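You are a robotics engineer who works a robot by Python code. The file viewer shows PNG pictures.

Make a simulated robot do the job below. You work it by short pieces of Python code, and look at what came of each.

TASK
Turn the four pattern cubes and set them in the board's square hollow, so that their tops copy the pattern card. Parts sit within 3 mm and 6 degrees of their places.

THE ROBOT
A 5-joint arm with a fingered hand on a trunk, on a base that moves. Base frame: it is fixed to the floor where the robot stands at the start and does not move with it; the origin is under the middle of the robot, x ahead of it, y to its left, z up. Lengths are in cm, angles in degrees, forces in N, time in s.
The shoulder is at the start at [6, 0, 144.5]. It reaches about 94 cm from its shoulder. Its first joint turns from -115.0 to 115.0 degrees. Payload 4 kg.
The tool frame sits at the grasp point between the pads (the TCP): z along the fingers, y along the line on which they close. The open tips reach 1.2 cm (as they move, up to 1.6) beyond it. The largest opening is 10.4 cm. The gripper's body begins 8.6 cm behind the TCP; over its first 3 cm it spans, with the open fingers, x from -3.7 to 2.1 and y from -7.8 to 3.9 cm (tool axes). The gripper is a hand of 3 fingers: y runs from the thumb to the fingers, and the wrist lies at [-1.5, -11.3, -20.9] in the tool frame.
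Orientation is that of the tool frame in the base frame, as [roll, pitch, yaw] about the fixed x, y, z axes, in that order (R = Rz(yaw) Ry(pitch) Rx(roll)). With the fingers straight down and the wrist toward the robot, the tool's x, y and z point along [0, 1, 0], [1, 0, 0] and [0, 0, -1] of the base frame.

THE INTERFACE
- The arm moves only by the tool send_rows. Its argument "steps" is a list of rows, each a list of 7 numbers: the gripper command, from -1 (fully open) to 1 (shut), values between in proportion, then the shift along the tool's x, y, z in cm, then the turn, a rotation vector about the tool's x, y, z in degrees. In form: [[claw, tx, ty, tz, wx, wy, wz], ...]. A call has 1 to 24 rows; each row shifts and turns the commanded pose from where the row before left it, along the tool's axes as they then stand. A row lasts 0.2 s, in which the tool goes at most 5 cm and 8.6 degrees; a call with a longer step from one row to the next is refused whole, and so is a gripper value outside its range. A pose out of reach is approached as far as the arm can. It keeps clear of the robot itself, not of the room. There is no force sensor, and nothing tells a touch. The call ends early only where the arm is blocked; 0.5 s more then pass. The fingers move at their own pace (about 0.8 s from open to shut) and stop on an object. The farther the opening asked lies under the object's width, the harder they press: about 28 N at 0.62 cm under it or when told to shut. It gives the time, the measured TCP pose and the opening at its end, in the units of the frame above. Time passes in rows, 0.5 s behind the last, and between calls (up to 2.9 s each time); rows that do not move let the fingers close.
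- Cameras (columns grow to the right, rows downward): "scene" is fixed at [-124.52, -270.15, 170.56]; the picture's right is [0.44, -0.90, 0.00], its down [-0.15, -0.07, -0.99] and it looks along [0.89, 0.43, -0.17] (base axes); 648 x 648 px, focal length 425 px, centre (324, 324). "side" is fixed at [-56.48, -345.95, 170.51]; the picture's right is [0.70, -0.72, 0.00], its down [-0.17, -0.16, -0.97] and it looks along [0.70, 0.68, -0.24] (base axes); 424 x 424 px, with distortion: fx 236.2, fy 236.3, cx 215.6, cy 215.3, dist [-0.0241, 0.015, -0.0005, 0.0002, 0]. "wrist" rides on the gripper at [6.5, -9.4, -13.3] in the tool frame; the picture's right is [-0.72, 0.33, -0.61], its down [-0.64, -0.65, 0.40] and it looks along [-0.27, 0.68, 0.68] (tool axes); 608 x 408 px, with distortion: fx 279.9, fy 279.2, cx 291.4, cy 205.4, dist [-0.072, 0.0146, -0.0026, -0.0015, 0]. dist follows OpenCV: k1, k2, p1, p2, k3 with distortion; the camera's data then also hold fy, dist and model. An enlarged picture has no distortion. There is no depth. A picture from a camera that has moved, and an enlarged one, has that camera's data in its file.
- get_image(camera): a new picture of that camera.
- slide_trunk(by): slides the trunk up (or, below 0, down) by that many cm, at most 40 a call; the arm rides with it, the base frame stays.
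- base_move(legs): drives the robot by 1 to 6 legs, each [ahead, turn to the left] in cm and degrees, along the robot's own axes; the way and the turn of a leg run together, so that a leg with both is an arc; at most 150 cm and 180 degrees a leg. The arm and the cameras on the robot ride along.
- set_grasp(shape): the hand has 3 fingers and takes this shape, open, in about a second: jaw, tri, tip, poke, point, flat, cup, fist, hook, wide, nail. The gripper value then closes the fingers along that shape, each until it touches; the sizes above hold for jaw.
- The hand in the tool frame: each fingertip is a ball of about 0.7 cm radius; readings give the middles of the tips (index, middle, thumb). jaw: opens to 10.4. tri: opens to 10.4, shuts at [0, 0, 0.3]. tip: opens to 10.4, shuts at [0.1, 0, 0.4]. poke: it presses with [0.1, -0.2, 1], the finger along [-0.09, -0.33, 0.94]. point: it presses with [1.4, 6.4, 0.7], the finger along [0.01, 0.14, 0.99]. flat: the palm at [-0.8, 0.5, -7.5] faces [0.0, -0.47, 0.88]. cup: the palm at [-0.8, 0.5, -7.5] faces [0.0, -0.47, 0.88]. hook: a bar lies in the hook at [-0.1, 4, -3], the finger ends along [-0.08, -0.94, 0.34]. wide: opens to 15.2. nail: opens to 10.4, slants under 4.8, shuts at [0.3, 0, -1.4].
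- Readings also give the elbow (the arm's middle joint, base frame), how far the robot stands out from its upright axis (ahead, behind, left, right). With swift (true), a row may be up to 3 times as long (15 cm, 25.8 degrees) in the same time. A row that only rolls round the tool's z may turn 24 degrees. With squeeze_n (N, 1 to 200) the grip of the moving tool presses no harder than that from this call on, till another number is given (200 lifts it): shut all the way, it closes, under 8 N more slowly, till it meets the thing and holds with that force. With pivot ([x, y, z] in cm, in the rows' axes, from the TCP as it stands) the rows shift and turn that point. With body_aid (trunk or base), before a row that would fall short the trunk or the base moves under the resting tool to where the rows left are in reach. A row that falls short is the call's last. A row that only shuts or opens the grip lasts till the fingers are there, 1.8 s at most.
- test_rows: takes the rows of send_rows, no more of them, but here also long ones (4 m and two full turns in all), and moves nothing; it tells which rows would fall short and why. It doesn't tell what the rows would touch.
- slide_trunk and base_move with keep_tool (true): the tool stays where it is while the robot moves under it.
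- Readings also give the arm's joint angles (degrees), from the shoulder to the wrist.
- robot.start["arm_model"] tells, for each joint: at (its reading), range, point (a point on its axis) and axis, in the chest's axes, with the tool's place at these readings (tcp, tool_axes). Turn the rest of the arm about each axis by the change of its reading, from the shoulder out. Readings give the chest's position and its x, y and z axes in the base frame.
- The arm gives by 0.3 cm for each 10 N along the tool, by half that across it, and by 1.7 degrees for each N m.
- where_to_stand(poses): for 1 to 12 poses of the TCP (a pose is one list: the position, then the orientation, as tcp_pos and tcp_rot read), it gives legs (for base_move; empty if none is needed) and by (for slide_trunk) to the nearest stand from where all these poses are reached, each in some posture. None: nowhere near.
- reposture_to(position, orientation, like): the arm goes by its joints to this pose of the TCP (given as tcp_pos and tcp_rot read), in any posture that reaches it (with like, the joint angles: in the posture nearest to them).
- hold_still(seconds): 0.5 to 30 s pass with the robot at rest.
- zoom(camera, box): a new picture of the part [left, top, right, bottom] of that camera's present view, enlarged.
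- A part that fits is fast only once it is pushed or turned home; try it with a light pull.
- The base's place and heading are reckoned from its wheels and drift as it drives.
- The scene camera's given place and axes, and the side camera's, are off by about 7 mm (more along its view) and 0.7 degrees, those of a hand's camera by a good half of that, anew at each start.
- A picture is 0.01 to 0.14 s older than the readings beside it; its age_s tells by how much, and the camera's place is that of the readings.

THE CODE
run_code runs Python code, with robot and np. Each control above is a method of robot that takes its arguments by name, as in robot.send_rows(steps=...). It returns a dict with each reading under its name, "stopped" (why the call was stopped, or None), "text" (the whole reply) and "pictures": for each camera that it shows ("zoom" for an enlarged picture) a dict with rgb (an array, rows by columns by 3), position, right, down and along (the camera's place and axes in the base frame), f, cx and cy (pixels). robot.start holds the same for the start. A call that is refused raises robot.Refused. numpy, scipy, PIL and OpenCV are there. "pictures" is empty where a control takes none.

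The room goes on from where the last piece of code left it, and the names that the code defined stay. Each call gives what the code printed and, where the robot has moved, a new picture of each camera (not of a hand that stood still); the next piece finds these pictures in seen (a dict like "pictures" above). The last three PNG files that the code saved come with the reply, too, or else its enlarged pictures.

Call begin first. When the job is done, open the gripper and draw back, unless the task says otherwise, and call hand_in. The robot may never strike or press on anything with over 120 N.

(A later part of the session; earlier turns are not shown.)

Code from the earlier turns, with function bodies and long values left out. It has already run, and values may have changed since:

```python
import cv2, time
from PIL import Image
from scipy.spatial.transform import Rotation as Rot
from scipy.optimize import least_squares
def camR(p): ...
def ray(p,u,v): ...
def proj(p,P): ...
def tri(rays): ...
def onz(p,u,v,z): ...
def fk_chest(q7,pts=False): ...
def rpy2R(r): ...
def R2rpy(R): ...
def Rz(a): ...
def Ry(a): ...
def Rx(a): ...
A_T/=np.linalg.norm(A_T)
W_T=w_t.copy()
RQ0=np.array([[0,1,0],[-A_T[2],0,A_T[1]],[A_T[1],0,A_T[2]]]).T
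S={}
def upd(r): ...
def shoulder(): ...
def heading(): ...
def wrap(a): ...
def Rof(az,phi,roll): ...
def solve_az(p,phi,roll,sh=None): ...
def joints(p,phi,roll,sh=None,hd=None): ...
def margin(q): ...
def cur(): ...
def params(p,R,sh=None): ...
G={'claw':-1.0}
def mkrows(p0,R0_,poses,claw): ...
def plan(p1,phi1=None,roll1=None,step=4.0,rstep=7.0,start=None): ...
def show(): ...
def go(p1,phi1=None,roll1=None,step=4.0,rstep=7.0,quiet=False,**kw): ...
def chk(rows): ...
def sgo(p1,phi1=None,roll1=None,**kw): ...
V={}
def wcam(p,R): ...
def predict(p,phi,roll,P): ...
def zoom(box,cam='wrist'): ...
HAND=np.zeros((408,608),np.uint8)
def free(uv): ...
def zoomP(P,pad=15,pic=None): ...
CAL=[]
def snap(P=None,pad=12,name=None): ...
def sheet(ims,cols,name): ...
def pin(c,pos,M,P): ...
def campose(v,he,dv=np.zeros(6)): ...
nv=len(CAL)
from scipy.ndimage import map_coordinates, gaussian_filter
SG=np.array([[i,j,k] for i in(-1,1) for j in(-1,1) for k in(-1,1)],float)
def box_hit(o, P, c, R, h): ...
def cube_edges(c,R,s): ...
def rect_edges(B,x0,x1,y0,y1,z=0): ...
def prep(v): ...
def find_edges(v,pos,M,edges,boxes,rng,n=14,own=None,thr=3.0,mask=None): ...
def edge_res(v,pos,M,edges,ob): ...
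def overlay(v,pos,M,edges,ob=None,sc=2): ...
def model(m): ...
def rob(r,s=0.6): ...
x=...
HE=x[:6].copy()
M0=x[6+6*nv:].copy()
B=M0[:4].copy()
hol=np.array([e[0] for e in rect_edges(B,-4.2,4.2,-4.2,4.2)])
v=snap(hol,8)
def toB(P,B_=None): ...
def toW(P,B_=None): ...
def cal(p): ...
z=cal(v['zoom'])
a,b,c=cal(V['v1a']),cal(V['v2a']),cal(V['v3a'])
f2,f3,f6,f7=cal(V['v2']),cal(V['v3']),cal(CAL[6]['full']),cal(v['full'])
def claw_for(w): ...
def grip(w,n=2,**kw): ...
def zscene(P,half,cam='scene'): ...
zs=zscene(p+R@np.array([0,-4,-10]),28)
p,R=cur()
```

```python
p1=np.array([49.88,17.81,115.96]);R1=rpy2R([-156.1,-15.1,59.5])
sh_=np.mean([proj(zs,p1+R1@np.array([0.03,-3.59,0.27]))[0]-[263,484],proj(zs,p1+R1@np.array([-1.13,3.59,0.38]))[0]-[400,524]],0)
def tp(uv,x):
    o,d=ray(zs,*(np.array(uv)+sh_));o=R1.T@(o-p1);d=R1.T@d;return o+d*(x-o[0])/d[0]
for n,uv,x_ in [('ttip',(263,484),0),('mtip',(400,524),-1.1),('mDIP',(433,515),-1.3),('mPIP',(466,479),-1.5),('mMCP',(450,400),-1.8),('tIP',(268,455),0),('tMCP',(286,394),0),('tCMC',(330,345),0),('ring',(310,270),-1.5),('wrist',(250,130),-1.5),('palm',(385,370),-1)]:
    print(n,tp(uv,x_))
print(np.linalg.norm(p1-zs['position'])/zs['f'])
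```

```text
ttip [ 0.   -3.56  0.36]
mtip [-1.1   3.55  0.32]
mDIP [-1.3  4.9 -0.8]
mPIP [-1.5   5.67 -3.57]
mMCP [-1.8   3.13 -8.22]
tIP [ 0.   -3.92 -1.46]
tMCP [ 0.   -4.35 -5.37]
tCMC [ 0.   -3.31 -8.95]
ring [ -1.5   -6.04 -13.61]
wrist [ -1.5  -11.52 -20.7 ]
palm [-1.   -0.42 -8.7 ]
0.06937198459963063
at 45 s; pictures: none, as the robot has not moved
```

```python
CS=3.9
def hand_spheres(w):
    h=w/2+0.8;d=h-3.55
    ch=[[(0,-h,0.3,.72),(0,-3.92-.8*d,-1.46,.95),(0,-4.35-.4*d,-5.37,1.3),(0,-3.3,-9,2.0)],
        [(-1.1,h,.35,.72),(-1.3,4.9+.7*d,-.8-.1*d,.85),(-1.5,5.67+.35*d,-3.57,1.0),(-1.8,3.1,-8.2,1.3)],
        [(0.6,h,.37,.72),(0.7,4.9+.7*d,-.8-.1*d,.85),(0.9,5.6+.35*d,-3.3,1.0),(1,3.1,-8.2,1.3)],
        [(-.7,2,-9.5,2.2),(-1,-2,-10.5,2.8),(-1.5,-6,-13.6,4.6),(-1.5,-11.3,-20.9,6.0)],
        [(6.8,-10,-14,2.3),(2,-8,-14.5,1.0)]]
    o=[]
    for c in ch:
        c=np.array(c,float)
        for a,b in zip(c[:-1],c[1:]):
            for s in np.linspace(0,1,6): o.append(a+(b-a)*s)
    return np.array(o)
CUB={k+1:np.array([*toB([*M0[11+3*k:13+3*k],B[2]])[:2],CS/2,M0[13+3*k]-B[3]]) for k in range(4)}
def sd_box(P,c,R,h):
    q=np.abs((P-c)@R)-h;return np.linalg.norm(np.maximum(q,0),axis=1)+np.minimum(q.max(1),0)
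def clearance(pB,RB,w,skip=(),held=None):
    Sp=hand_spheres(w);P=pB+Sp[:,:3]@RB.T;r=Sp[:,3];d={}
    d['board']=sd_box(P,np.array([3.5,-11.9,-1]),np.eye(3),np.array([10.9,19.9,1]))-r
    d['counter']=sd_box(P,np.array([20,0,-31.8]),np.eye(3),np.array([30,100,30]))-r
    d['card']=np.minimum(sd_box(P,np.array([7.07,-23.8,5.15]),Rz(-9)@Rx(31),np.array([6.7,.3,6.1])),sd_box(P,np.array([7.07,-24,3]),Rz(-9),np.array([6.7,1.5,3])))-r
    d['timer']=sd_box(P,np.array([-2.2,16.8,-.4]),np.eye(3),np.array([4.6,5.2,1.6]))-r
    for n,c in(('glass1',(26.1,-5.3)),('glass2',(23.7,-17.8))): d[n]=sd_box(P,np.array([*c,3.5]),np.eye(3),np.array([4,4,5.3]))-r
    for k,c in CUB.items():
        if k not in skip: d['c%d'%k]=sd_box(P,c[:3],Rz(c[3]),np.full(3,CS/2))-r
    return {k:round(float(v.min()),2) for k,v in d.items() if v.min()<3}
def Rg(n,th):
    y=Rz(n)@[1,0,0];m=Rz(n)@[0,1,0];z=-np.cos(np.radians(th))*np.array([0,0,1.])+np.sin(np.radians(th))*m
    return np.array([np.cross(y,z),y,z]).T
def delta(th): return np.degrees(np.arctan2(A_T[2]*np.sin(np.radians(th)),A_T[1]))
GC=np.array([-0.15,0,0.35])  # centre of the three contacts in the tool frame
def tcp_for(c,R,up=0.0): return np.array(c[:3])+[0,0,up]-R@GC
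for k,n,th in [(4,CUB[4][3]+90,-45),(3,CUB[3][3],45),(3,CUB[3][3],40),(2,CUB[2][3],45),(1,CUB[1][3],45)]:
    R=Rg(n,th);print(k,'n',round(n,1),'alpha',round(n+delta(th),1),clearance(tcp_for(CUB[k],R,0.1),R,5.4))
f6=cal(CAL[6]['full']);print([toB(onz(f6,*uv,0)) for uv in[(422,12),(470,35),(455,125)]])
```

```text
4 n 70.9 alpha 27.7 {'board': 0.79, 'counter': 2.59, 'c3': 1.41, 'c4': 0.83}
3 n -21.5 alpha 21.7 {'board': 0.66, 'counter': 2.46, 'card': 1.88, 'c3': 0.83, 'c4': 0.21}
3 n -21.5 alpha 19.0 {'board': 0.72, 'counter': 2.52, 'card': 2.64, 'c3': 0.83, 'c4': 0.56}
2 n -6.8 alpha 36.3 {'board': 0.66, 'counter': 2.46, 'c2': 0.83, 'c3': 1.55, 'c4': 2.57}
1 n -15.4 alpha 27.8 {'board': 0.66, 'counter': 2.46, 'c1': 0.83, 'c2': 0.41}
[array([-84.78,  93.96, -92.96]), array([-85.45, 129.35, -92.96]), array([-36.21, 135.38, -92.96])]
at 45 s; pictures: none, as the robot has not moved
```

```python
def plan(p1,phi1=None,roll1=None,step=4.0,rstep=7.0,start=None,polar=None):
    p0,R0_=cur() if start is None else start
    az,phi0,roll0,_=params(p0,R0_);sh=shoulder()
    p1=np.array(p1,float);phi1=phi0 if phi1 is None else phi1;roll1=roll0 if roll1 is None else roll1
    hd=heading()
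    def cyl(p): d=p-sh;return np.array([wrap(np.degrees(np.arctan2(d[1],d[0]))-hd),np.hypot(d[0],d[1]),p[2]])
    c0,c1=cyl(p0),cyl(p1)
    if polar is None: polar=abs(c1[0]-c0[0])>20
    n=1
    while True:
        poses=[];mg=[]
        for k in range(1,n+1):
            s=k/n;ph=phi0+(phi1-phi0)*s;ro=roll0+(roll1-roll0)*s
            if polar:
                c=c0+(c1-c0)*s;p=Rz(c[0]+hd)@[c[1],0,0]+[sh[0],sh[1],c[2]]
            else: p=p0+(p1-p0)*s
            poses.append((p,Rof(solve_az(p,ph,ro),ph,ro)));mg.append(margin(joints(p,ph,ro)))
        rows=np.array(mkrows(p0,R0_,poses,G['claw']))
        if np.linalg.norm(rows[:,1:4],axis=1).max()<=step and np.linalg.norm(rows[:,4:],axis=1).max()<=rstep: break
        n+=1
        if n>200: raise Exception('no plan')
    return rows.tolist(),poses,min(mg)
def phiroll(R):
    a=R@A_T;az=np.degrees(np.arctan2(a[1],a[0]));phi=np.degrees(np.arccos(a[2]))
    M=(Rz(az)@Ry(phi)).T@R@RQ0.T;return az,phi,np.degrees(np.arctan2(M[1,0],M[0,0]))
def stand_for(pB,RB,Xb,hd):
    az,phi,roll=phiroll(RB);w=pB+RB@W_T;off=(Rz(hd)@[6,-.03,0])
    Xs=Xb+off[0];Ys=w[1]-(w[0]-Xs)*np.tan(np.radians(az));return np.array([Xb,Ys-off[1]])
def baseB(): return toB(S['chest position'])[:2],wrap(heading()-B[3])
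def base_to(xy,hd=None,back=None):
    c,h=baseB();d=np.array(xy)-c;D=np.linalg.norm(d);dr=np.degrees(np.arctan2(d[1],d[0]))
    if back is None: back=abs(wrap(dr-h))>90
    if back: dr=wrap(dr+180);D=-D
    legs=[[0,float(wrap(dr-h))],[float(D),0]]
    if hd is not None: legs.append([0,float(wrap(hd-dr))])
    legs=[l for l in legs if abs(l[0])>0.1 or abs(l[1])>0.2]
    print('legs',np.array(legs));r=upd(robot.base_move(legs=legs));print(r['stopped'],baseB(),S['robot x, y, heading']);show();return r
sgo([52,18,116],150,0)
R4=Rg(CUB[4][3]+90,-45);xy=stand_for(tcp_for(CUB[4],R4),R4,-54,90);print(xy)
base_to(xy,90,back=True)
```

```text
t 46.6 tcp [ 52.02  18.09 115.93] rpy [-172.5, 0.0, 109.6] az,phi,roll,oop [ 19.83 150.5    0.2   -0.11] w 5.44 q [-19.7, 37.1, 0.0, 119.8, 0.0, -6.4, 0.1] chest [0.05, -0.03, 144.51] hd 0.00 stopped None
[-54.   -44.53]
legs [[  0.   125.41]
 [-39.88   0.  ]
 [  0.   -17.66]]
None (array([-55.2 , -44.21]), np.float64(88.33283765023486)) [22.06, -32.27, 106.2]
t 55.4 tcp [ -9.81  12.4  115.72] rpy [-172.7, 0.1, -144.1] az,phi,roll,oop [125.76 150.3   -0.17  -0.02] w 5.44 q [-19.7, 37.2, 0.0, 119.8, 0.0, -6.7, -0.1] chest [21.92, -32.6, 144.54] hd 106.09 stopped None
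at 55 s; pictures: scene, wrist, side
```

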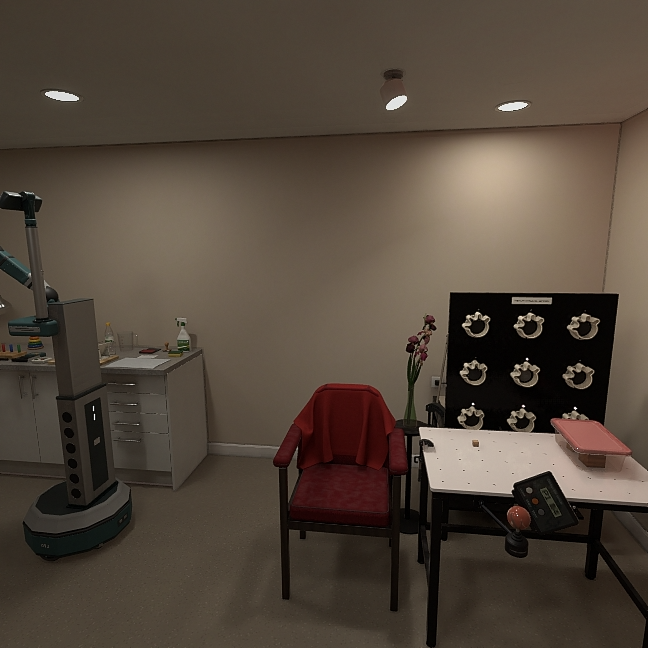

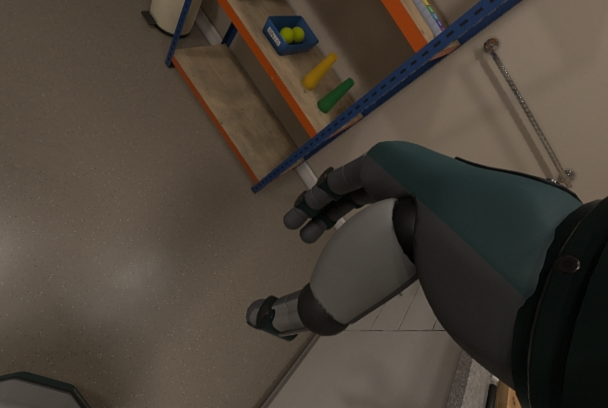

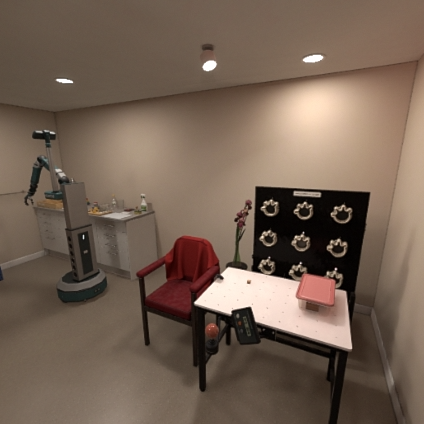

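```python
cv2.fillPoly(HAND,[np.array([(275,215),(320,165),(330,240),(300,290),(240,295),(240,335),(300,345),(330,300)])],1)
FREE=cv2.distanceTransform(np.pad(1-HAND,1),cv2.DIST_L2,3)[1:-1,1:-1]
def findview(PB,zB=20,rolls=range(-75,76,15),phis=(130,145,160),top=1,pref=None):
    PW=toW(PB);out=[];c0=np.mean(PB,0)
    for dx in range(-20,9,4):
      for dy in range(-20,21,4):
        p=toW([c0[0]+dx,c0[1]+dy,zB])
        for phi in phis:
          for roll in rolls:
            if margin(joints(p,phi,roll))<10: continue
            R=Rof(solve_az(p,phi,roll),phi,roll);c=wcam(p,R);dd=PW-c['position'];ds=np.linalg.norm(dd,axis=1)
            if ((dd@c['along'])/ds).min()<0.65: continue
            f=free(proj(c,PW))
            if f<8: continue
            out.append((min(f,25)-ds.mean()*1.0-(0 if pref is None else 0.05*abs(roll-pref)),p,phi,roll))
    out.sort(key=lambda t:-t[0]);return out[0][1:] if top==1 else [o[1:] for o in out[:top]]
LAB=M0[5:9].copy();HW=M0[4]/2;CSV=3.88
def scene_model(B_,cubs):
    E=rect_edges(B_,-HW,HW,-HW,HW)+rect_edges(B_,*LAB,0.02);own=[-1]*8;boxes=[]
    for i,(k,c) in enumerate(cubs.items()):
        cw=toW(c[:3],B_);R=Rz(c[3]+B_[3]);boxes.append((cw,R,CSV));E+=cube_edges(cw,R,CSV);own+=[i]*12
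    return E,boxes,own
def coarse(v,B_,cubs,rxy=3.0,ryaw=4):
    pos,M=campose(v,HE);im=prep(v);gy,gx=np.gradient(im,axis=(0,1));g=np.sqrt((gx**2+gy**2).sum(-1));g=gaussian_filter(np.minimum(g,15),1.0)
    E,boxes,own=scene_model(B_,cubs);P=[]
    for ei,(A,Bq) in enumerate(E):
        Q=A+np.outer(np.linspace(.1,.9,12 if ei<8 else 5),Bq-A);ok=np.ones(len(Q),bool)
        for bi,(bc,bR,bs) in enumerate(boxes): ok&=~box_hit(pos,Q,bc,bR,bs/2-0.04)
        P+=list(Q[ok])
    P=toB(np.array(P),B_);best=(-1,)
    dd=np.array([[a,b,0] for a in np.arange(-rxy,rxy+.01,.12) for b in np.arange(-rxy,rxy+.01,.12)])
    for dy in np.arange(-ryaw,ryaw+.01,.5):
        Q=toW(P,B_+[0,0,0,dy]);uv=pin(v['zoom'],pos,M,(Q[None]+dd[:,None]).reshape(-1,3))-.5
        sc=map_coordinates(g,[uv[:,1],uv[:,0]],order=1,cval=0).reshape(len(dd),-1).mean(1);k=sc.argmax()
        if sc[k]>best[0]: best=(sc[k],B_+[*dd[k],dy])
    return best
def locate(views,freec=(),do_coarse=False,rngs=(4,2.5,2),save='loc.png',fixB=False,cubs=None,zsig=0.03):
    global B
    cubs={k:c.copy() for k,c in (CUB if cubs is None else cubs).items()};B0=B.copy();Bc=B.copy()
    if do_coarse: sc,Bc=coarse(views[0],B,cubs);print('coarse',round(sc,2),Bc-B0)
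    nv=len(views);x=np.r_[Bc,np.zeros(6*nv),np.ravel([cubs[k][[0,1,3]] for k in freec])]
    def un(x):
        cc={k:c.copy() for k,c in cubs.items()}
        for i,k in enumerate(freec): cc[k][[0,1,3]]=x[4+6*nv+3*i:7+6*nv+3*i]
        return x[:4],x[4:4+6*nv].reshape(-1,6),cc
    for rng in rngs:
        B_,dv,cc=un(x);E,boxes,own=scene_model(B_,cc)
        OBS=[find_edges(v,*campose(v,HE,dv[k]),E,boxes+v.get('occ',[]),rng*max(1,v['zoom']['f']/np.linalg.norm(v['zoom']['position']-B_[:3])/18),own=own,mask=v.get('mask')) for k,v in enumerate(views)]
        def res(x):
            B_,dv,cc=un(x);E,_,_=scene_model(B_,cc)
            r=[rob(edge_res(v,*campose(v,HE,dv[k]),E,OBS[k])) for k,v in enumerate(views)]
            return np.r_[np.concatenate(r),dv[:,:3].ravel()/0.02,dv[:,3:].ravel()/0.04,(B_[2]-92.96)/zsig,(B_[[0,1,3]]-B0[[0,1,3]])*(300 if fixB else 0.01)]
        so=least_squares(res,x);x=so.x
    B_,dv,cc=un(x);B=B_.copy()
    for k in freec: CUB[k]=cc[k]
    print('B',B,'dB',B-B0,'n',[len(o) for o in OBS],'med',round(float(np.median(np.abs(so.fun))),2),{k:cc[k] for k in freec})
    if save:
        E,boxes,own=scene_model(B_,cc);sheet([overlay(v,*campose(v,HE,dv[k]),E,OBS[k],2 if nv==1 else 1.5) for k,v in enumerate(views)],1 if nv<3 else 2,save)
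WB=np.array([[-7.5,7,0],[11,7,2],[-7.5,-17,2],[11,-14,2]],float)
vp=findview(WB,pref=50);print(toB(vp[0]),vp[1:])
sgo(*vp)
v=snap(toW(WB),15);locate([v],do_coarse=True)
```

```text
[  1.75 -12.25  20.  ] (145, -30)
t 60.5 tcp [ 66.29  15.24 113.05] rpy [-174.2, 16.5, 158.0] az,phi,roll,oop [ 42.93 145.1  -29.72  -0.03] w 5.44 q [63.3, 52.7, 0.0, 93.7, 0.0, -1.3, -29.9] chest [22.0, -32.65, 144.43] hd 106.14 stopped None
coarse 10.57 [ 0.12  0.    0.   -0.5 ]
B [61.11 26.39 92.95 17.13] dB [ 0.1   0.05 -0.01 -0.63] n [571] med 0.23 {}
at 61 s; pictures: scene, wrist, side, loc.png
```

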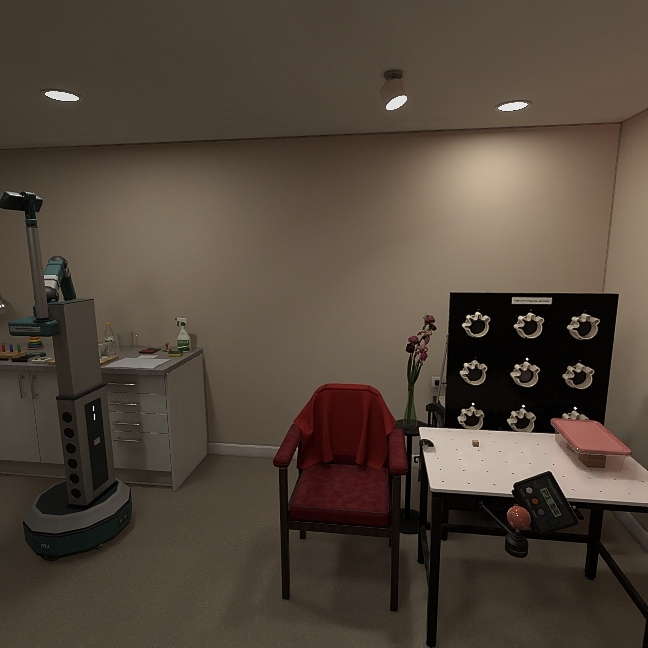

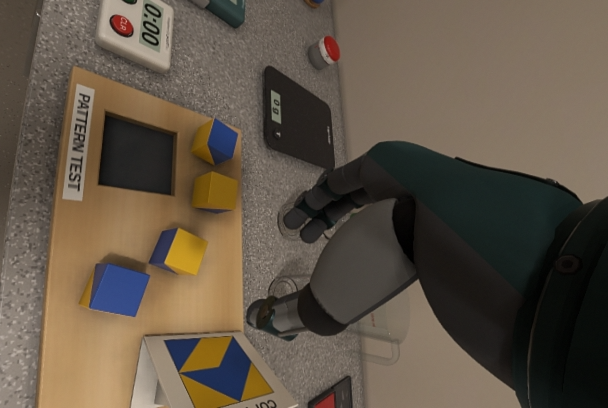

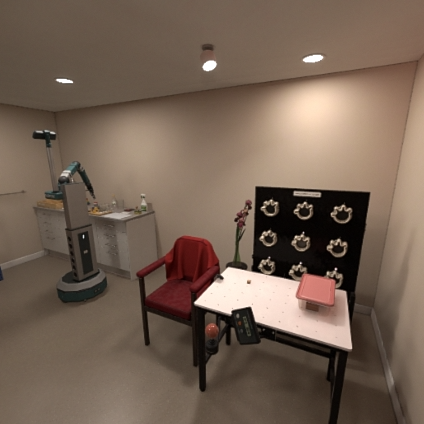

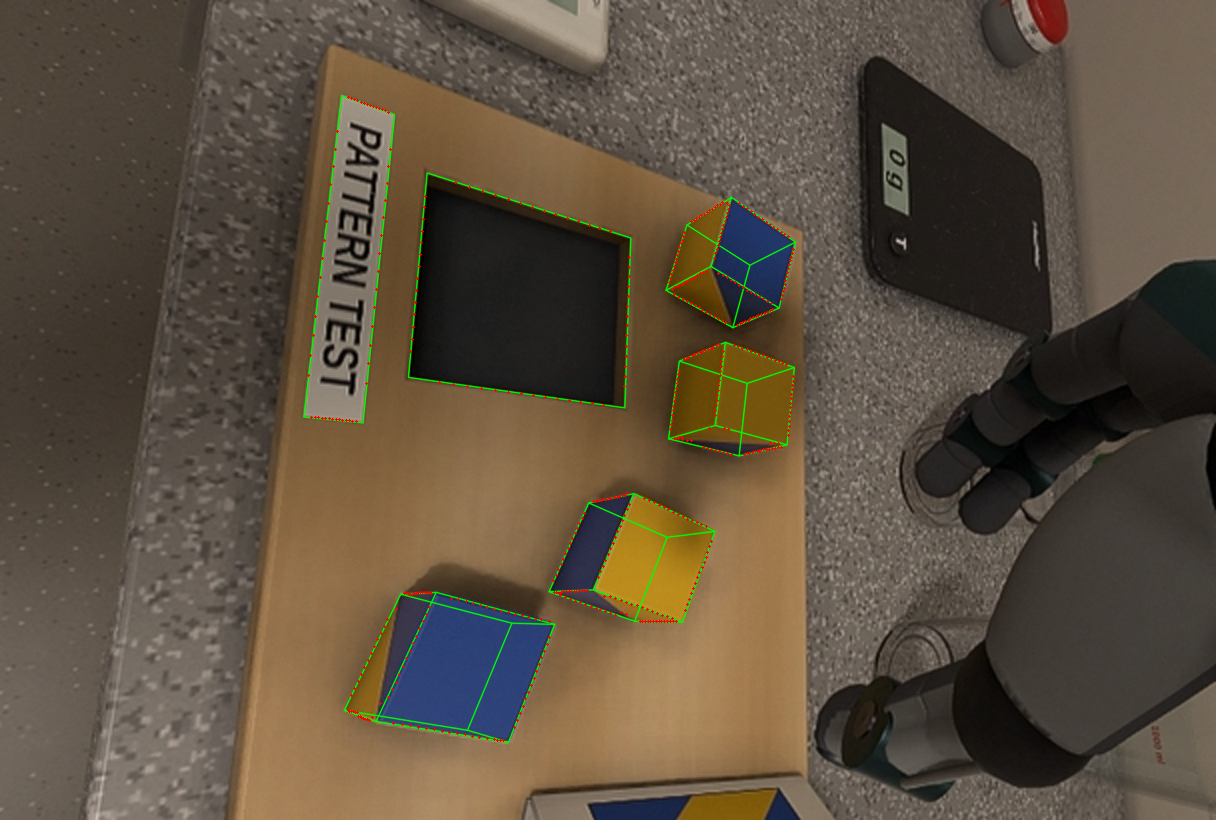

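```python
from scipy.optimize import brentq
def WR(RB): return Rz(B[3])@RB
def feas(pf,n,lo=-70,hi=70):
    # pf(RB)->tcp in board frame; finds the tilt that the arm can take with y along n
    def f(th):
        RB=Rg(n,th);az,phi,roll=phiroll(WR(RB));return wrap(solve_az(toW(pf(RB)),phi,roll)-az)
    th=brentq(f,lo,hi);RB=Rg(n,th);_,phi,roll=phiroll(WR(RB));return th,RB,pf(RB),phi,roll
def curB():
    p,R=cur();return toB(p),Rz(-B[3])@R
def pathclear(poses,w,skip=()):
    o={}
    for p,R in poses:
        for k,d in clearance(toB(p),Rz(-B[3])@R,w,skip).items(): o[k]=min(o.get(k,9),d)
    return o
def bgo(pB,phi=None,roll=None,skip=(),minc=0.15,**kw):
    rows,poses,mg=plan(toW(pB),phi,roll,min(1.0,kw.get('step',4)),3.0);cl=pathclear(poses,S['gripper_width'],skip)
    if cl and min(cl.values())<minc: raise Exception('clearance %s'%cl)
    r=sgo(toW(pB),phi,roll,quiet=True,**kw);p,R=curB();_,ph,ro,oop=params(*cur())
    print('at',p,'err',p-pB,'phi,roll err',np.array([ph-(phi if phi is not None else ph),ro-(roll if roll is not None else ro),oop]),'w',S['gripper_width'],'clear',cl,S['stopped'] or '');return r
n4=CUB[4][3]+90;m4=Rz(n4)@[0,1,0]
th,RB,pg,phi,roll=feas(lambda R:tcp_for(CUB[4][:3]+0.8*m4,R,0.2),n4);print(th,pg,phi,roll,clearance(pg,RB,5.4),joints(toW(pg),phi,roll))
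bgo(pg+[0,0,16],phi,roll)
bgo(pg+[0,0,5],phi,roll,step=2.5)
v=snap(toW(CUB[4][:3]+SG*2.5),10)
```

```text
-43.892899547642045 [ -3.62 -13.96   2.3 ] 125.13571240159294 -57.971756514811126 {'board': 0.9, 'counter': 2.7, 'c3': 2.19, 'c4': 0.83} [ 60.74  80.     0.    97.58   0.   -52.44 -57.97]
at [ -3.59 -13.99  18.41] err [ 0.03 -0.03  0.11] phi,roll err [-0.43 -0.12 -0.1 ] w 5.44 clear {} 
at [ -3.76 -14.11   7.16] err [-0.14 -0.15 -0.14] phi,roll err [0.2  0.17 0.13] w 5.44 clear {'c4': 2.42}
at 64 s; pictures: scene, wrist, side, 102_zoom.png
```

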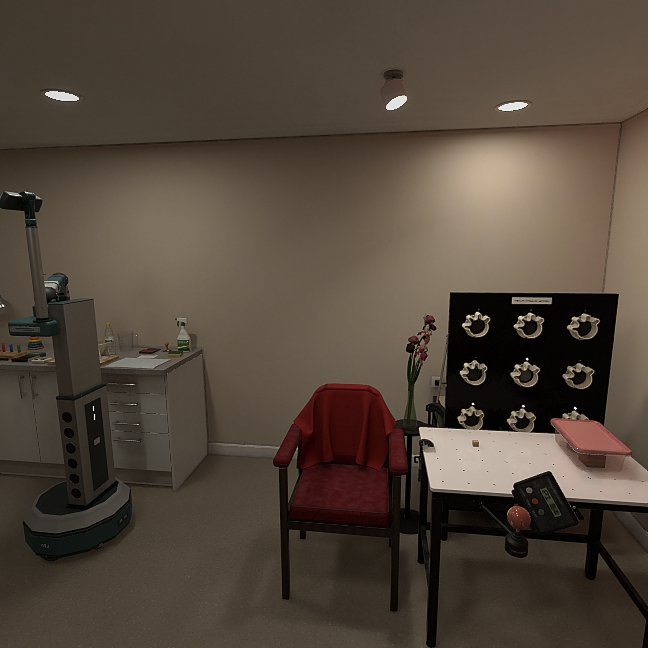

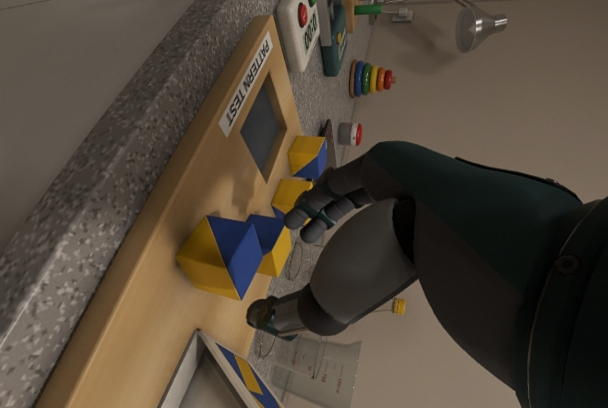

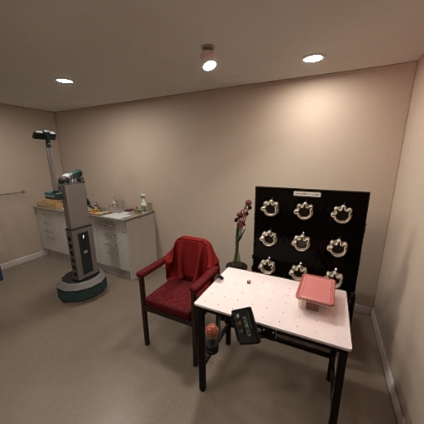

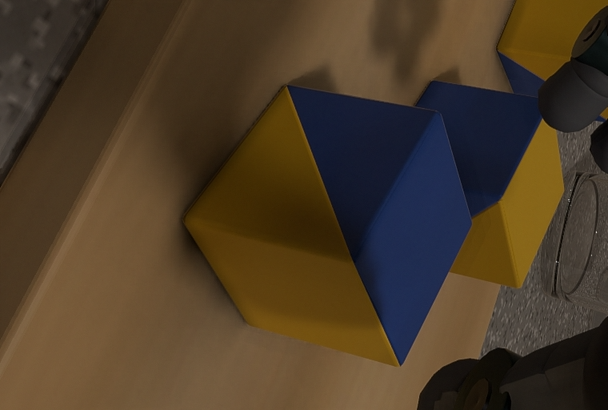

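```python
CR={1:Rz(CUB[1][3]),2:Rz(CUB[2][3])@Rx(180),3:Rz(CUB[3][3])@Ry(180),4:Rz(CUB[4][3]+90)}
def cube_edges2(c,R):
    h=CS/2;return cube_edges(c,R,CSV)+[(c+R@[h,s*h,-h],c+R@[-h,s*h,h]) for s in(-1,1)]
def handmask(w):
    m=np.zeros((408,608),np.uint8)
    cv2.fillPoly(m,[np.array([(345,165),(375,135),(460,150),(608,185),(608,408),(480,408),(410,290),(330,340),(300,290),(320,235),(350,205)])],1)
    c=cal(wcam(np.zeros(3),np.eye(3)))
    for s in hand_spheres(w)[:54]:
        uv=proj(c,s[:3])[0];d=np.linalg.norm(s[:3]-c['position'])
        cv2.circle(m,(int(uv[0]),int(uv[1])),int(280*s[3]/d*1.1+1),1,-1)
    return m
def fitcube(v,c,R,rngs=(14,8,4,3),save='fit.png',occ=(),psig=0.5,rsig=5):
    pos,M=campose(v,HE);mk=handmask(S['gripper_width']);x=np.zeros(6)
    un=lambda x:(c+x[:3],Rot.from_rotvec(x[3:],degrees=True).as_matrix()@R)
    for rng in rngs:
        cc,RR=un(x);E=cube_edges2(cc,RR)
        ob=find_edges(v,pos,M,E,[(cc,RR,CSV)]+list(occ),rng,n=24,own=[0]*14,thr=1.5,mask=mk)
        so=least_squares(lambda x:np.r_[rob(edge_res(v,pos,M,cube_edges2(*un(x)),ob),max(0.8,rng/5)),x[:3]/psig,x[3:]/rsig],x);x=so.x
    cc,RR=un(x);print('fit d',x,'n',len(ob),'med',round(float(np.median(np.abs(so.fun))),2))
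    if save: Image.fromarray(overlay(v,pos,M,cube_edges2(cc,RR),ob,1.5)).save(save)
    return cc,RR
cc,RR=fitcube(v,toW(CUB[4][:3]),WR(CR[4]));print(toB(cc),CUB[4])
bgo(pg+[0,0,1.5],phi,roll,step=1.5)
bgo(pg,phi,roll,step=0.8)
v=snap(toW(CUB[4][:3]+SG*2.8),10)
cc,RR=fitcube(v,toW(CUB[4][:3]),WR(CR[4]),save='fit2.png');p,R=cur();print('in tool',R.T@(cc-p))
```

```text
fit d [ 0.13  0.01 -0.14  0.14  0.53  0.95] n 240 med 0.27
[ -2.41 -14.36   1.81] [ -2.53 -14.34   1.95 -19.12]
at [ -3.48 -13.94   3.81] err [0.14 0.02 0.01] phi,roll err [ 0.52 -0.57 -0.06] w 5.44 clear {'c4': 0.8, 'c3': 2.22, 'board': 2.4} 
at [ -3.64 -13.81   2.23] err [-0.02  0.15 -0.07] phi,roll err [-0.38  0.51 -0.15] w 5.44 clear {'board': 0.9, 'c3': 2.14, 'c4': 0.82, 'counter': 2.7} 
fit d [ 0.2   0.13 -0.12 -0.49  0.5  -1.4 ] n 137 med 0.31
in tool [-0.74  0.01  1.26]
at 66 s; pictures: scene, wrist, side, fit.png, fit2.png
```

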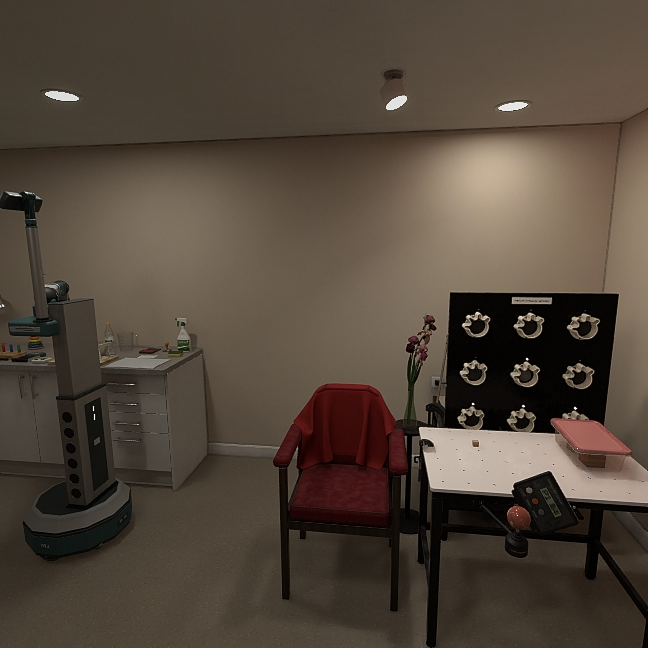

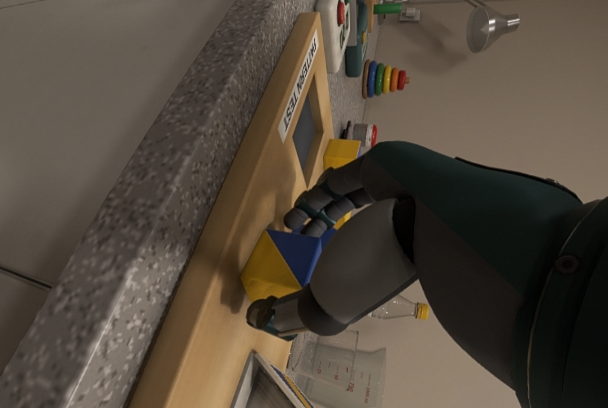

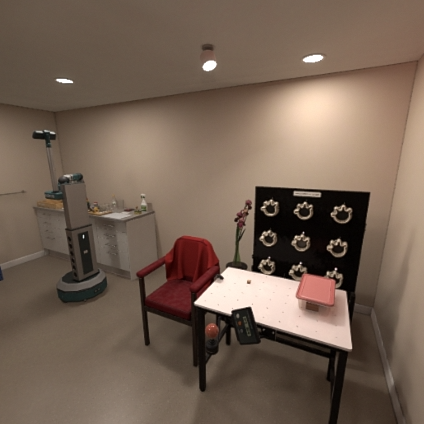

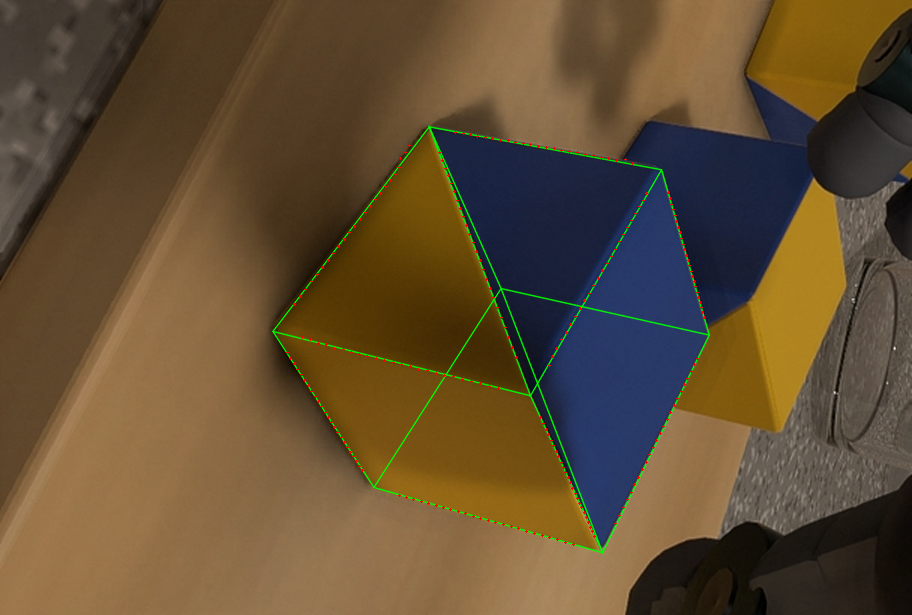

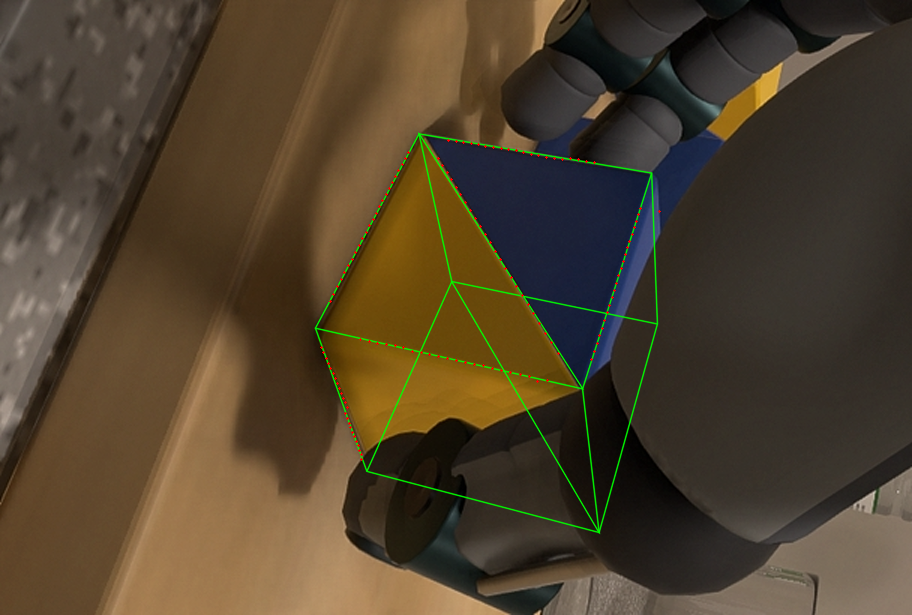

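```python
p,R=cur();c_before=R.T@(toW(CUB[4][:3])-p);R_before=R.T@WR(CR[4])
grip(0,2,squeeze_n=12)
p,R=cur();print(toB(p)-pg)
def inhand(c_t,R_t,save='fit.png',**kw):
    p,R=cur();v=snap(p+(c_t+SG*2.7)@R.T,8)
    cc,RR=fitcube(v,p+R@c_t,R@R_t,save=save,**kw);c2,R2=R.T@(cc-p),R.T@RR
    print('in tool',c2,'rot change (tool axes)',Rot.from_matrix(R2@R_t.T).as_rotvec(degrees=True));return c2,R2
ct,Rt=inhand(c_before,R_before)
held=CUB.pop(4)
bgo(pg+[0,0,2],phi,roll,step=0.8)
bgo(pg+[0,0,10],phi,roll,step=2.5)
ct,Rt=inhand(ct,Rt,'fit2.png');print(c_before,S['gripper_width'],S['fingertips'])
```

```text
grip 0 -> 3.46 [[0.54, 2.39, 0.43], [-1.0, 2.4, 0.49], [-0.04, -2.58, 0.28]] None
[-0.04  0.13 -0.08]
fit d [ 0.08  0.2  -0.05 -0.72  2.85  1.03] n 110 med 0.58
in tool [-0.71  0.07  1.13] rot change (tool axes) [-0.1   2.83 -1.3 ]
at [ -3.56 -14.07   4.57] err [ 0.06 -0.11  0.27] phi,roll err [-0.14 -0.09 -0.14] w 3.37 clear {'board': 1.52, 'c3': 2.35} 
at [ -3.65 -14.12  12.06] err [-0.03 -0.16 -0.24] phi,roll err [-0.13 -0.16  0.18] w 3.35 clear {'c3': 2.97} 
fit d [-0.07  0.04 -0.    0.53 -3.1  -0.62] n 109 med 0.3
in tool [-0.65  0.11  1.08] rot change (tool axes) [-0.03 -3.08  0.89]
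[-0.69 -0.13  1.04] 3.35 [[0.7, 2.41, 0.33], [-1.0, 2.4, 0.49], [-0.04, -2.58, 0.28]]
at 70 s; pictures: scene, wrist, side, fit.png, fit2.png
```

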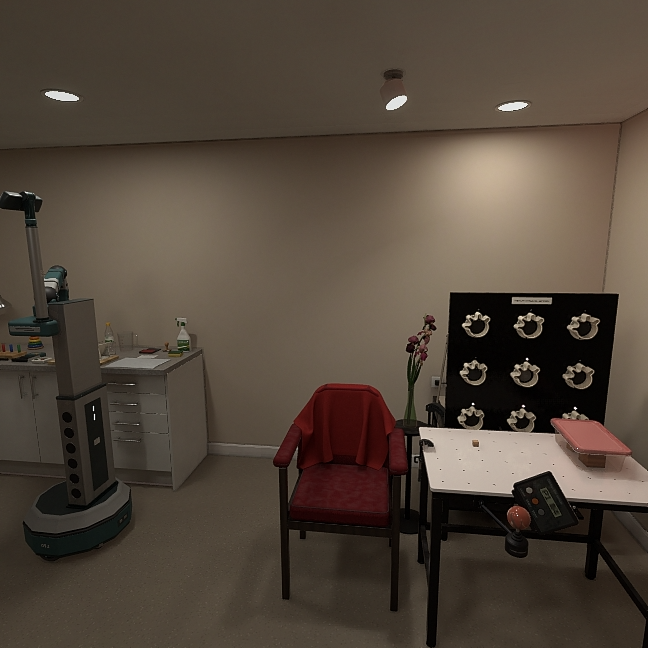

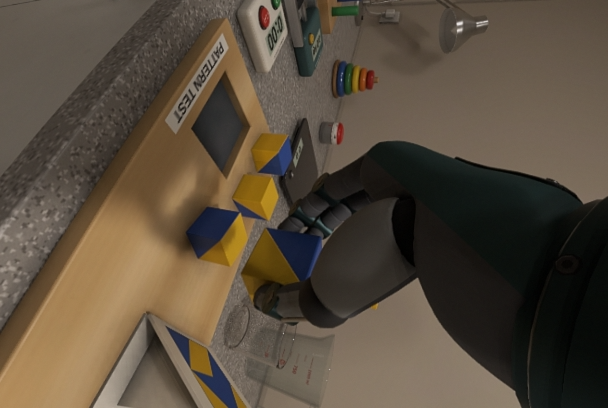

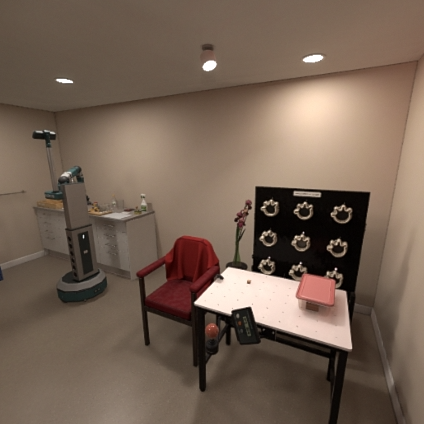

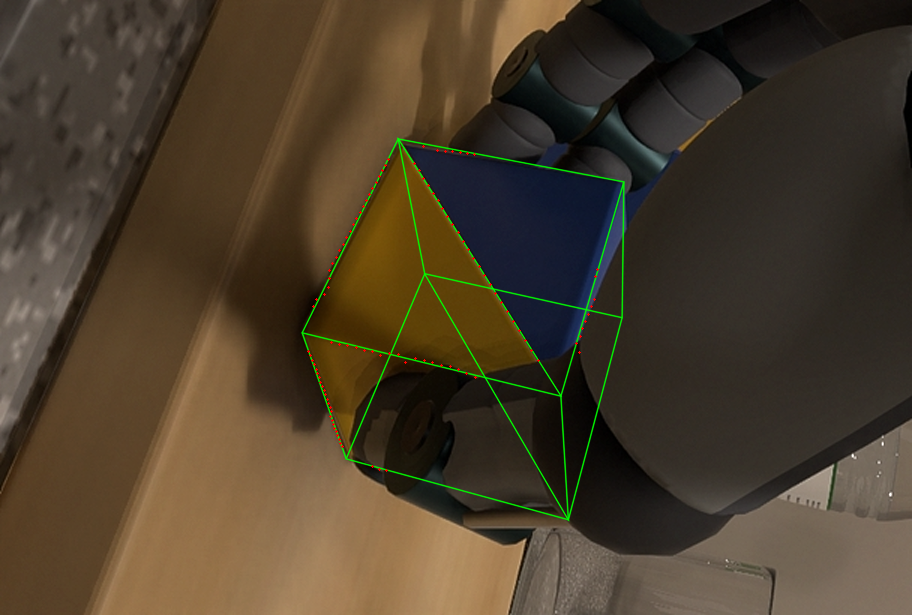

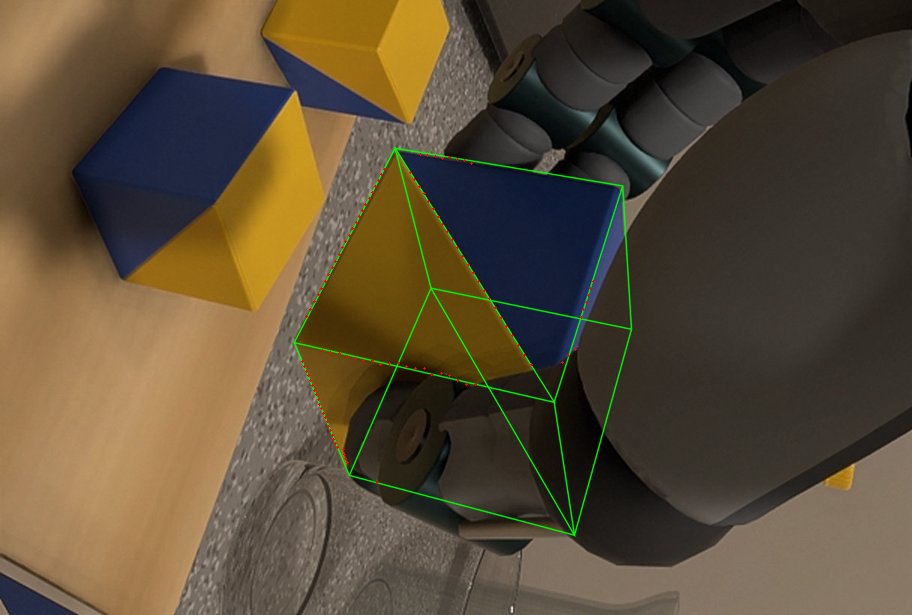

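```python
ct=(ct+c_before)/2;ct[1]=0.0;Rt=R_before.copy()
def place_pose(c,RC,ct,Rt):
    RB=RC@Rt.T;return np.array(c)-RB@ct,RB
def upR(b,face):
    # cube rotation with split face (+y or -y) up and the blue corner toward b
    zb=np.array([0,face,0.]);xb=np.array([1,0,1.])/2**.5;Mb=np.array([xb,np.cross(zb,xb),zb]).T
    return Rz(b)@Mb.T
RC4=upR(-135,+1);pP,RP=place_pose([-2.05,-2.05,CS/2-1],RC4,ct,Rt)
print(pP,RP.T,phiroll(RP),clearance(pP,RP,3.5),clearance(pP,RP,5.0))
xyL=stand_for(pP,RP,-54,50);print(xyL)
def carry(q0,rad=46,zB=21,phi=None,roll=None):
    sh=shoulder();p=sh+Rz(heading()-q0)@[rad,0,0];p[2]=B[2]+zB;return sgo(p,phi,roll)
bgo(pg+[0,0,19],phi,roll)
bgo(pg+[-3,0,19],135,58)
carry(95,48,21,140,58)
base_to(xyL,50)
```

```text
[-2.35 -2.05  2.17] [[ 0.69 -0.01  0.72]
 [-0.01 -1.   -0.01]
 [ 0.72 -0.   -0.69]] (np.float64(-46.640972157874025), np.float64(123.86318910750671), np.float64(60.18783693565438)) {'board': 0.4, 'counter': 2.2} {'board': 0.39, 'counter': 2.19}
[-54.   38.4]
at [ -3.61 -13.67  21.42] err [0.01 0.28 0.12] phi,roll err [ 0.37  0.37 -0.19] w 3.31 clear {} 
at [ -6.63 -14.2   21.32] err [-0.   -0.24  0.02] phi,roll err [ 0.03 -0.46 -0.01] w 3.33 clear {} 
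t 77.5 tcp [ 67.54 -17.3  113.75] rpy [-166.6, -33.1, 45.6] az,phi,roll,oop [  7.   140.14  58.49  -0.04] w 3.45 q [99.3, 42.6, 0.0, 130.9, 0.0, -33.3, 58.4] chest [21.97, -32.68, 144.53] hd 106.14 stopped None
legs [[  0.     0.44]
 [ 83.33   0.  ]
 [  0.   -39.45]]
None (array([-53.78,  38.01]), np.float64(49.532732451410254)) [-1.67, 46.52, 66.4]
t 84.2 tcp [ 43.37  29.7  113.74] rpy [-166.8, -33.0, 6.2] az,phi,roll,oop [-32.56 140.12  58.33  -0.15] w 3.45 q [99.4, 42.5, 0.0, 130.9, 0.0, -33.2, 58.2] chest [-1.48, 46.88, 144.56] hd 66.66 stopped None
at 84 s; pictures: scene, wrist, side
```

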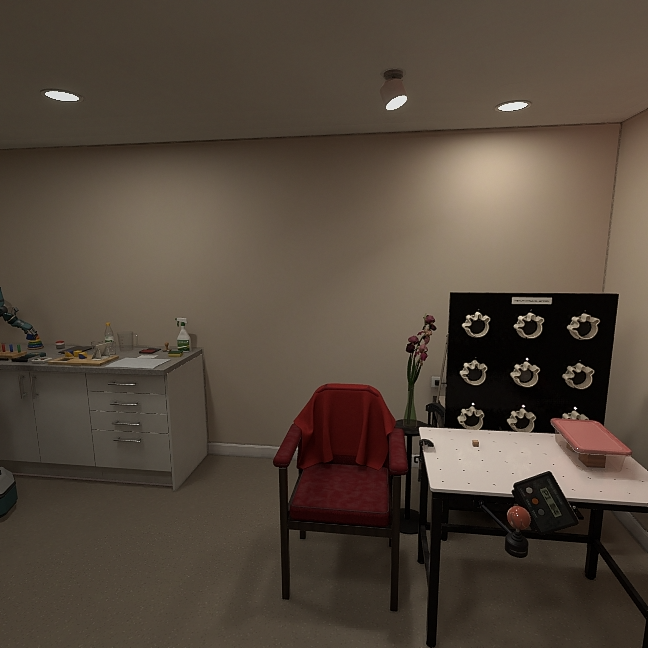

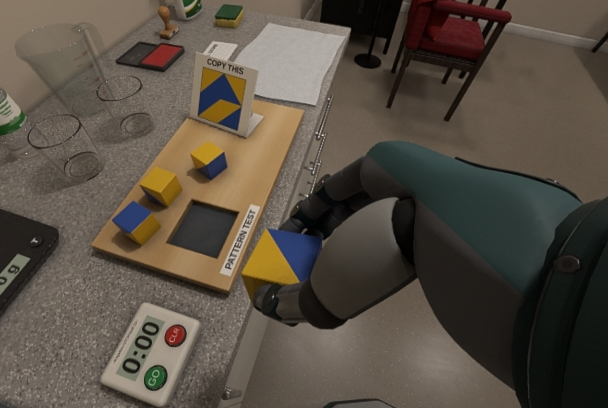

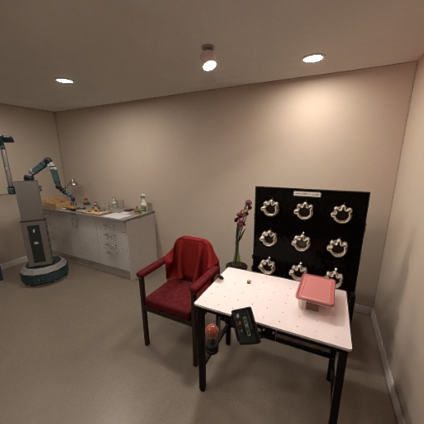

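```python
def snapH(PB,pad=12):
    v=snap(toW(PB),pad);v['mask']=handmask(S['gripper_width'])
    if HOLD is not None: v['occ']=[(v['p']+v['R']@HOLD[0],v['R']@HOLD[1],CS+0.3)]
    return v
HOLD=(ct,Rt)
WH=np.array([[-7.5,7,0],[11,6,3],[-7.5,-7,0],[11,-6,3]],float)
v1=snapH(WH);locate([v1],do_coarse=True,save=None)
_,phi,roll=phiroll(WR(RP))
bgo(pP+[-3,-2,10],phi,roll)
v2=snapH(WH);locate([v1,v2])
print('yaw mismatch',wrap(solve_az(toW(pP),phi,roll)-phiroll(WR(RP))[0]),joints(toW(pP),phi,roll))
p,R=cur();ctm,Rtm=inhand(ct,Rt,rngs=(8,4,3))
```

```text
coarse 10.15 [ 0.12 -1.8   0.   -0.5 ]
B [61.19 24.59 93.03 16.8 ] dB [ 0.08 -1.8   0.08 -0.32] n [415] med 0.32 {}
at [-5.37 -3.98 12.12] err [-0.02  0.08 -0.05] phi,roll err [-0.04  0.   -0.05] w 3.36 clear {} 
B [61.25 24.63 93.09 16.74] dB [ 0.05  0.03  0.06 -0.06] n [420, 209] med 0.42 {}
yaw mismatch -0.7763921477763915 [ 97.4   87.9    0.    77.34   0.   -41.38  60.19]
fit d [-0.34 -0.11  0.16  0.39  5.16 -0.48] n 112 med 0.44
in tool [-0.8   0.03  0.69] rot change (tool axes) [ 0.66 -4.96  1.41]
at 86 s; pictures: scene, wrist, side, loc.png, fit.png
```

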